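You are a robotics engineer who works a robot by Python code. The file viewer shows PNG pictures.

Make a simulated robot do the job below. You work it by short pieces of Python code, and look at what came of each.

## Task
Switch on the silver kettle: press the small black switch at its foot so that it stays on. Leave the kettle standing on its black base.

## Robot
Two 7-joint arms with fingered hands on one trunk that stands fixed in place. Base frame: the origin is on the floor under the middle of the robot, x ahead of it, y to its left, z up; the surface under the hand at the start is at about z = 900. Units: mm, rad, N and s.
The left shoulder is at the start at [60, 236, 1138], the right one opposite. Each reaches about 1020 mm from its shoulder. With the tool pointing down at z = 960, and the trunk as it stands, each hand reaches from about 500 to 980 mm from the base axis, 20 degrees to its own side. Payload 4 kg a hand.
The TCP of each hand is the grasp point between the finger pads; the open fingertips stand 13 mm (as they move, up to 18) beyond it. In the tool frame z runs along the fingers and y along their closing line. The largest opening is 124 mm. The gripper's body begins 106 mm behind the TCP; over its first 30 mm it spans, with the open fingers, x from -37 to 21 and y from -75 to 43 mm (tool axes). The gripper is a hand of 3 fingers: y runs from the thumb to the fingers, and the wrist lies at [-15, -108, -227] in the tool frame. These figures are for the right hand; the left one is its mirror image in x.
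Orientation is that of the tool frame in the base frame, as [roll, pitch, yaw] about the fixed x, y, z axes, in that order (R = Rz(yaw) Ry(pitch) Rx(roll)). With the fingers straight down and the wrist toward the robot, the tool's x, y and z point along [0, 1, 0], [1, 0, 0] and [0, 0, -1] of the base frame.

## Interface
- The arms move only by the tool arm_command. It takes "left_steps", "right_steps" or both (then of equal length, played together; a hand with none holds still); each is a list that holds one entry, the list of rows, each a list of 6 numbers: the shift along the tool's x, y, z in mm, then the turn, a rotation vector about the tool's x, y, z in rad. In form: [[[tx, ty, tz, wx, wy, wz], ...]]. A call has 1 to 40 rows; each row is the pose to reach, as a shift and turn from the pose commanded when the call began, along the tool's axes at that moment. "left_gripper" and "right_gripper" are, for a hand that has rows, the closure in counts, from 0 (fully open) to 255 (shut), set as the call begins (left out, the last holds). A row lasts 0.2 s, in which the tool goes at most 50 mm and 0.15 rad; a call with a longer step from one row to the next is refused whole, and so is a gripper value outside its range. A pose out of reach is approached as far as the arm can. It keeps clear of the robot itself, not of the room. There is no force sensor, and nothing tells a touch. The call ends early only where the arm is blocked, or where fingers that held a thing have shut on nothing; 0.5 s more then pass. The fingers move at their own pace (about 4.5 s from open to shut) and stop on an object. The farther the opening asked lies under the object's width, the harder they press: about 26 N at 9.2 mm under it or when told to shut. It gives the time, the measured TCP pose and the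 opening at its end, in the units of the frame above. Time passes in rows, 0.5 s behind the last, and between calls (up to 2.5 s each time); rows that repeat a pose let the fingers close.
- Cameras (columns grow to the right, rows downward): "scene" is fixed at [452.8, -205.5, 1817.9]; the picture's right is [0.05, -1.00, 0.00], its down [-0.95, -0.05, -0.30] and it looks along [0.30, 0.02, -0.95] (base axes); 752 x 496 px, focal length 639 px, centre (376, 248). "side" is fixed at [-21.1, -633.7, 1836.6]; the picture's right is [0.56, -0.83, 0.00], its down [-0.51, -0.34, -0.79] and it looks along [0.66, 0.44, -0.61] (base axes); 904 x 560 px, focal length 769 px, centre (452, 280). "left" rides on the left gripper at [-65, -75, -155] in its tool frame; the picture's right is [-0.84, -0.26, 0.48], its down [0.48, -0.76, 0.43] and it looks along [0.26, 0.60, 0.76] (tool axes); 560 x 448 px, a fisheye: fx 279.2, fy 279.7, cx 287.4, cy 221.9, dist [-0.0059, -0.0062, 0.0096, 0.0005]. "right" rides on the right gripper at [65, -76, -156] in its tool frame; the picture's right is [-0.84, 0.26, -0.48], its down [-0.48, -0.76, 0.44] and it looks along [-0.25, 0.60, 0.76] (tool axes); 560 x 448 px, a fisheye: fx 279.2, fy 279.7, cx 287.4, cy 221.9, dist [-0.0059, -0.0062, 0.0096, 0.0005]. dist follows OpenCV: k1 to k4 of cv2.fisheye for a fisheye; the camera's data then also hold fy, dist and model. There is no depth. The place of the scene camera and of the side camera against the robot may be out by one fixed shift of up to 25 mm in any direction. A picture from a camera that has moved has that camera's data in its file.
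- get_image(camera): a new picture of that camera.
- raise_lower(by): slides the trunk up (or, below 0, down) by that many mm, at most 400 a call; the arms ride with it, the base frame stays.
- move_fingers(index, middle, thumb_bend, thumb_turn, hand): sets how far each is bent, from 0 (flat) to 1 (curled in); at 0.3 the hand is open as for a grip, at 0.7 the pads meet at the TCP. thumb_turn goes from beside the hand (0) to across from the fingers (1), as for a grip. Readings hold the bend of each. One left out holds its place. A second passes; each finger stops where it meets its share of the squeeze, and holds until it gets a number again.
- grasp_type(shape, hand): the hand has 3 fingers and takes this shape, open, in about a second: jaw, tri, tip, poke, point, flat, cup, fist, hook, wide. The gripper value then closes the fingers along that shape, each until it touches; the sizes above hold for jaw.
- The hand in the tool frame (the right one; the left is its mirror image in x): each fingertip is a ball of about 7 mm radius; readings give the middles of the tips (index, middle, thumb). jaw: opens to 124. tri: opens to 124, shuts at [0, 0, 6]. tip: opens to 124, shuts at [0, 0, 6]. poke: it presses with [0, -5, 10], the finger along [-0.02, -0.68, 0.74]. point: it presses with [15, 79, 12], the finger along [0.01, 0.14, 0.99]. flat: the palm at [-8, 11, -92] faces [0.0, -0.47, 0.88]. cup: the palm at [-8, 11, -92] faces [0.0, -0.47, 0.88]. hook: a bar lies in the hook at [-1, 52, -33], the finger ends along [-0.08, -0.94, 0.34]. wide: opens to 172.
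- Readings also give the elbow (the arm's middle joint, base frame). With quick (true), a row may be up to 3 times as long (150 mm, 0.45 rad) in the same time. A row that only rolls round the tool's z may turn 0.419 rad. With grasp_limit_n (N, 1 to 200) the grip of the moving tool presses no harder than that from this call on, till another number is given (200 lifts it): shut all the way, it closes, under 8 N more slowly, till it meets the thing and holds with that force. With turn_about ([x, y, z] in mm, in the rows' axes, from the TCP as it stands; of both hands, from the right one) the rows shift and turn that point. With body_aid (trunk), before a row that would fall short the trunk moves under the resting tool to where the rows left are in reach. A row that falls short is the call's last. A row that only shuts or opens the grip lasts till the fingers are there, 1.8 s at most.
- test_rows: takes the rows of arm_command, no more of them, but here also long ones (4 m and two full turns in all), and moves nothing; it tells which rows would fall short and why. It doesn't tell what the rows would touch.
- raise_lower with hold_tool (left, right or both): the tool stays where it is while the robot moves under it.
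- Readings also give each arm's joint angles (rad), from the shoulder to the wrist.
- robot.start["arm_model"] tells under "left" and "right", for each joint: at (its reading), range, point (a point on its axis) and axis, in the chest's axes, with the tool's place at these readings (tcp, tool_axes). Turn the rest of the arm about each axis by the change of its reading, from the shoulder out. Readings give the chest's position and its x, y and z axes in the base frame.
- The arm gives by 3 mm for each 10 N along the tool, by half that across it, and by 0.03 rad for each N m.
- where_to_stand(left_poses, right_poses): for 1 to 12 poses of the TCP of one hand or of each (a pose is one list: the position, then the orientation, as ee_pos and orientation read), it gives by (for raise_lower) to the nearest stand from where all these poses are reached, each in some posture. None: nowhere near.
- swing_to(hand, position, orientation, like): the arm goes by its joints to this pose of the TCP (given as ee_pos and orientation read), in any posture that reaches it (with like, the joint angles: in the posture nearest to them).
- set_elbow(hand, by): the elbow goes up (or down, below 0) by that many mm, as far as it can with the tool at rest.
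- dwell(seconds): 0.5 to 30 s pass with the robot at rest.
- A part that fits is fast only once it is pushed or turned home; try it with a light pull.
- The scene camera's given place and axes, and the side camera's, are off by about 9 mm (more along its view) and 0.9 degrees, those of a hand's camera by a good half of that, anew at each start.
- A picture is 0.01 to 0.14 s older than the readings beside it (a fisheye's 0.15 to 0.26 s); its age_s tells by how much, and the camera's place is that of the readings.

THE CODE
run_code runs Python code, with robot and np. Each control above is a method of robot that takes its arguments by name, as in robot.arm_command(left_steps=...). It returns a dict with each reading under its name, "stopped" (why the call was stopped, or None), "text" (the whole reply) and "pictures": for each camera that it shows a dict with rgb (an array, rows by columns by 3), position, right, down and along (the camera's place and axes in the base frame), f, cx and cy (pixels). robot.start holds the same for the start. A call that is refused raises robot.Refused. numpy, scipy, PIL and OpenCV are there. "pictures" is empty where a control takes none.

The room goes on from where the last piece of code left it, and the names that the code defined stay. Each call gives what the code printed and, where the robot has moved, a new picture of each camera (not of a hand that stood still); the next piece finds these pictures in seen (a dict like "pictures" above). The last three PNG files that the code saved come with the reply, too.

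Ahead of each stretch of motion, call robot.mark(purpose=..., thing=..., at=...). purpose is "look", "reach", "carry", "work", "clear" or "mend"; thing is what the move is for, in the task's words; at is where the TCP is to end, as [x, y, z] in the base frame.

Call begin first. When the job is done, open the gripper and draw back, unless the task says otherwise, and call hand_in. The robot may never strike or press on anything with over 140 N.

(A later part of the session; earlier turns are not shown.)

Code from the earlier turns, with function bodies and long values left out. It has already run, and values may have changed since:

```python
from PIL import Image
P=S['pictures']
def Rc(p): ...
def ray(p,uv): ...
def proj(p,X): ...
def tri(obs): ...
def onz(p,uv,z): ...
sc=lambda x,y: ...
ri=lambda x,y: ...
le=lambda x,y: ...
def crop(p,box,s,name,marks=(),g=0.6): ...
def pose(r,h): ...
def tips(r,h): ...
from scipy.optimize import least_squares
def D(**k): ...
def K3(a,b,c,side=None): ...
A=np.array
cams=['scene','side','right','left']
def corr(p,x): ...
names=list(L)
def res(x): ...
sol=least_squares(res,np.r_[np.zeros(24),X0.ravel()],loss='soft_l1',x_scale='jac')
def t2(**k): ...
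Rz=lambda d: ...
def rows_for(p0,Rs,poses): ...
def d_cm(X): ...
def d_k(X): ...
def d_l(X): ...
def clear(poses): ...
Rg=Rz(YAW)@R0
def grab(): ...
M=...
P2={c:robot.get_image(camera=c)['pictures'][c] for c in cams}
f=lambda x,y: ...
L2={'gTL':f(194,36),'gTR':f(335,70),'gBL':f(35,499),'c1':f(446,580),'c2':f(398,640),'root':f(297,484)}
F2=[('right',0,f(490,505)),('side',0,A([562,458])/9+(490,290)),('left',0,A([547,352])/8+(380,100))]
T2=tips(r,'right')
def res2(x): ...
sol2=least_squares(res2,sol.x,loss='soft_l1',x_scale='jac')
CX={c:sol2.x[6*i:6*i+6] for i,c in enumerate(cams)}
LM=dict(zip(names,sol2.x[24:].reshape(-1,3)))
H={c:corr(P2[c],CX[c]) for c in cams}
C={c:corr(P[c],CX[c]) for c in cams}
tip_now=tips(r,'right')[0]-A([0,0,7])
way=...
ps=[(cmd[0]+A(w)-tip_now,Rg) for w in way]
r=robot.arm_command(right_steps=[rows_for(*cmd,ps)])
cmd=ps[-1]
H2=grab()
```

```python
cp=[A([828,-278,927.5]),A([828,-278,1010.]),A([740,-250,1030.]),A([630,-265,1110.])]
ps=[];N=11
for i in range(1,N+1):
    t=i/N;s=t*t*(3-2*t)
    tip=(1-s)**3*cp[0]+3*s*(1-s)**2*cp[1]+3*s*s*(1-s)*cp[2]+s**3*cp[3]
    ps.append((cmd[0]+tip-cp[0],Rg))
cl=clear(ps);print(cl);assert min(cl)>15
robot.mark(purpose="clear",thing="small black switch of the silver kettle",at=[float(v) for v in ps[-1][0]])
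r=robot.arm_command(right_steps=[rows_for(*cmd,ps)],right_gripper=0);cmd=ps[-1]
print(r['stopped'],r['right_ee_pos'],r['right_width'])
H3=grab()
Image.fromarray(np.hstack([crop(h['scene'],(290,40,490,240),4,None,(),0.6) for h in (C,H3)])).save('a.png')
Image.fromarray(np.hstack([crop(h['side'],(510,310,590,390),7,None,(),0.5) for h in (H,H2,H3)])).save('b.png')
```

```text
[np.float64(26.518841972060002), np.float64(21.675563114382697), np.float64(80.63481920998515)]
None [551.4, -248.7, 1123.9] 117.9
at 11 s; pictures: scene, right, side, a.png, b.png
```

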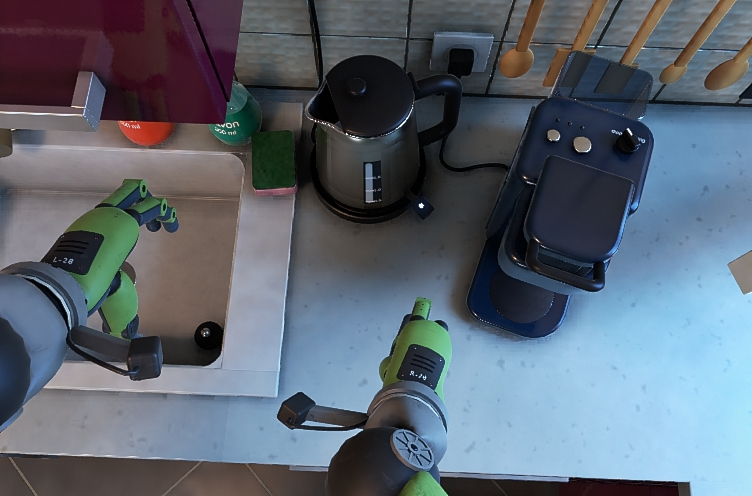

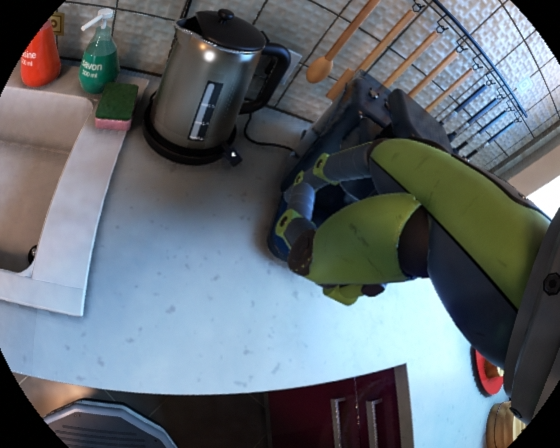

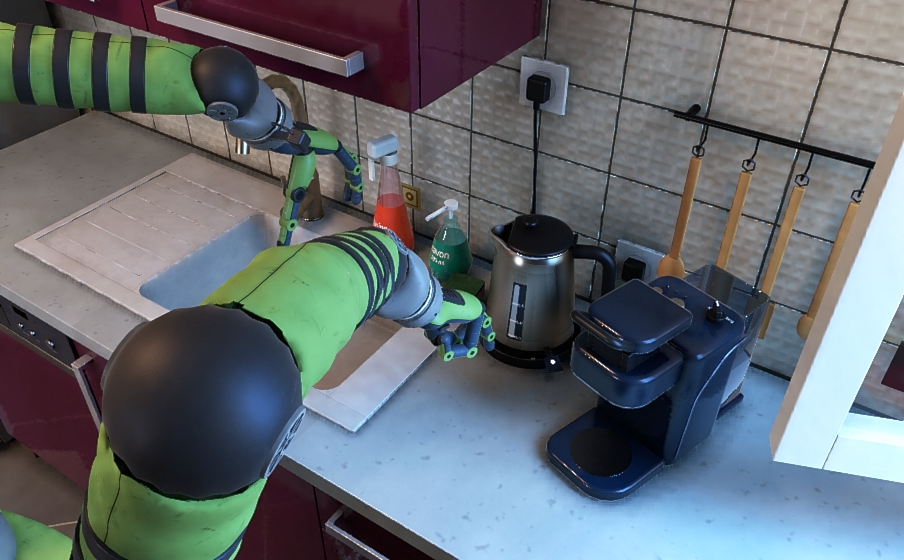

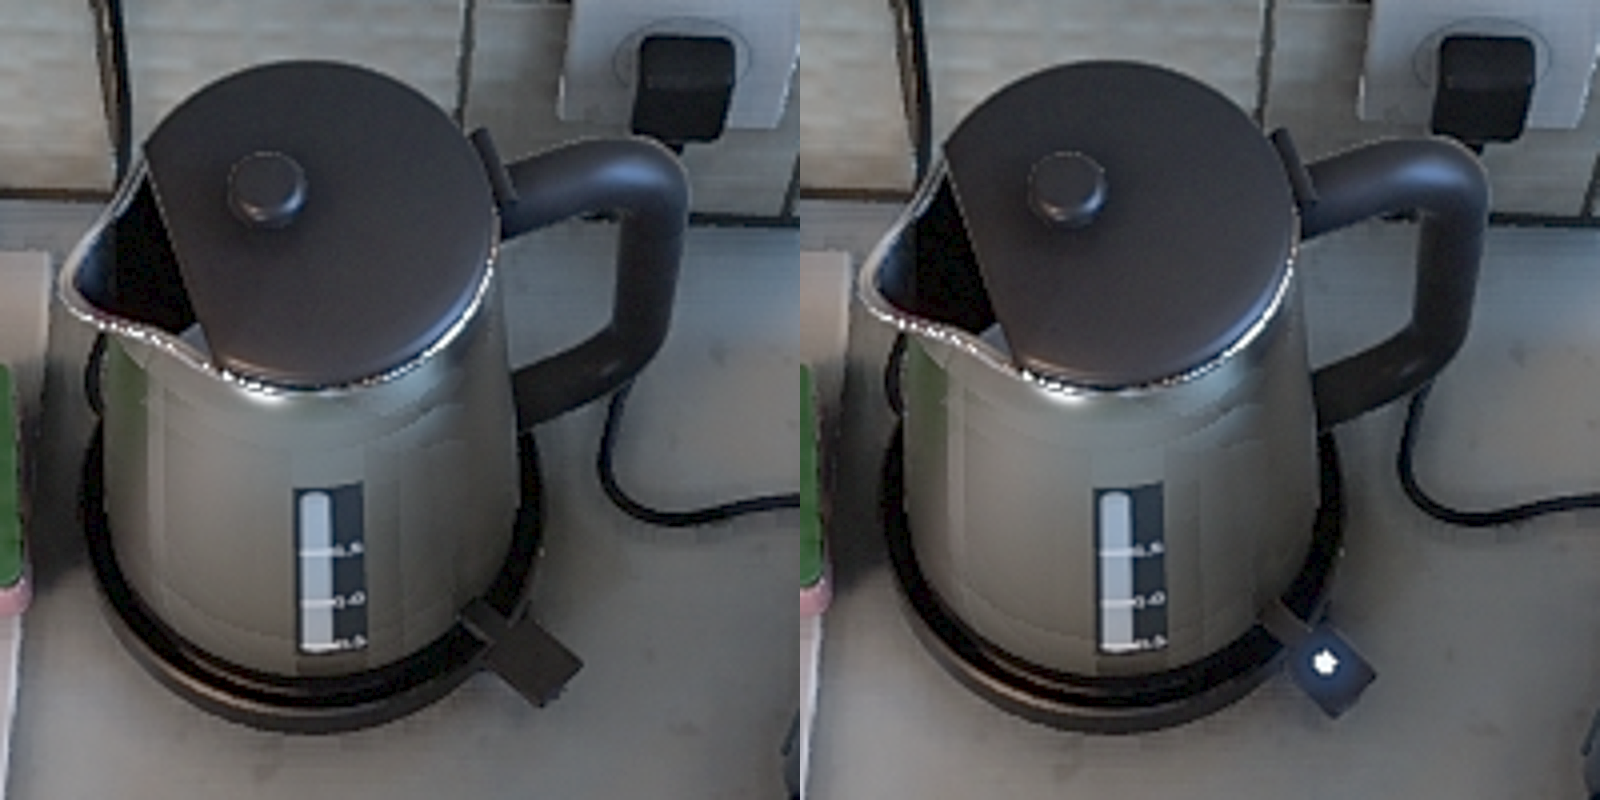

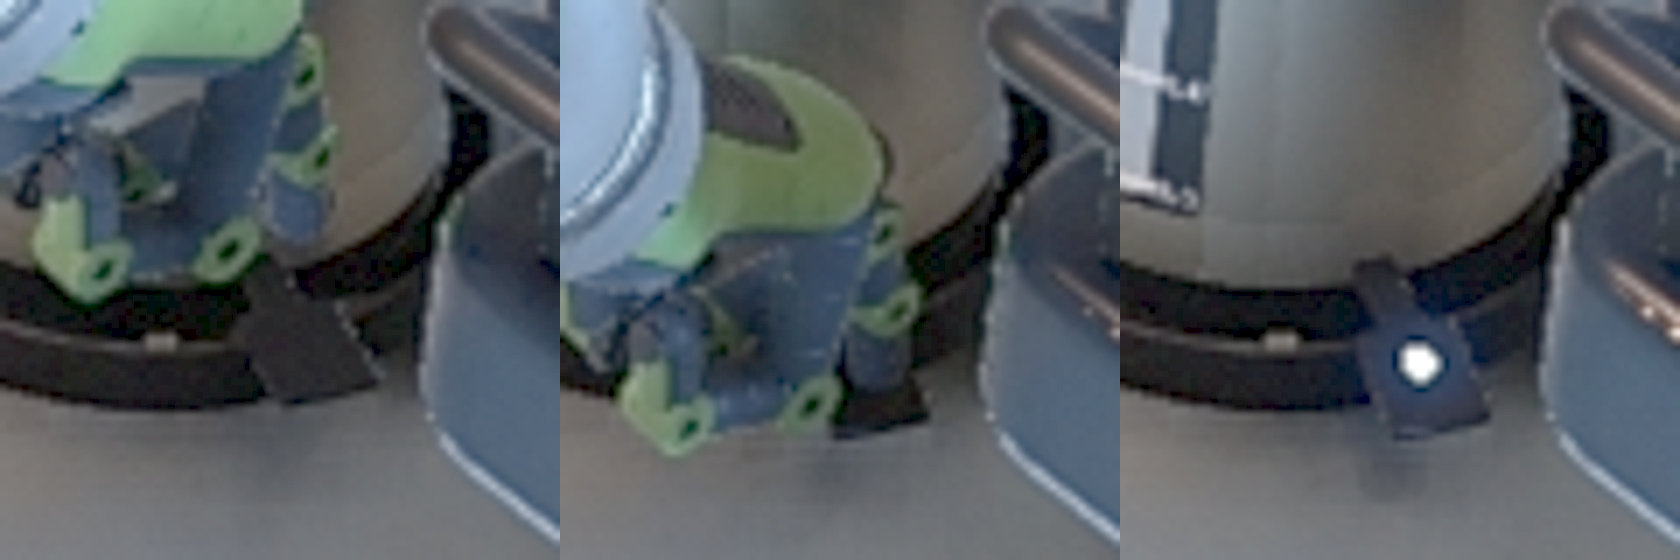

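Request:
hand_in()

```text
Handed in.
```

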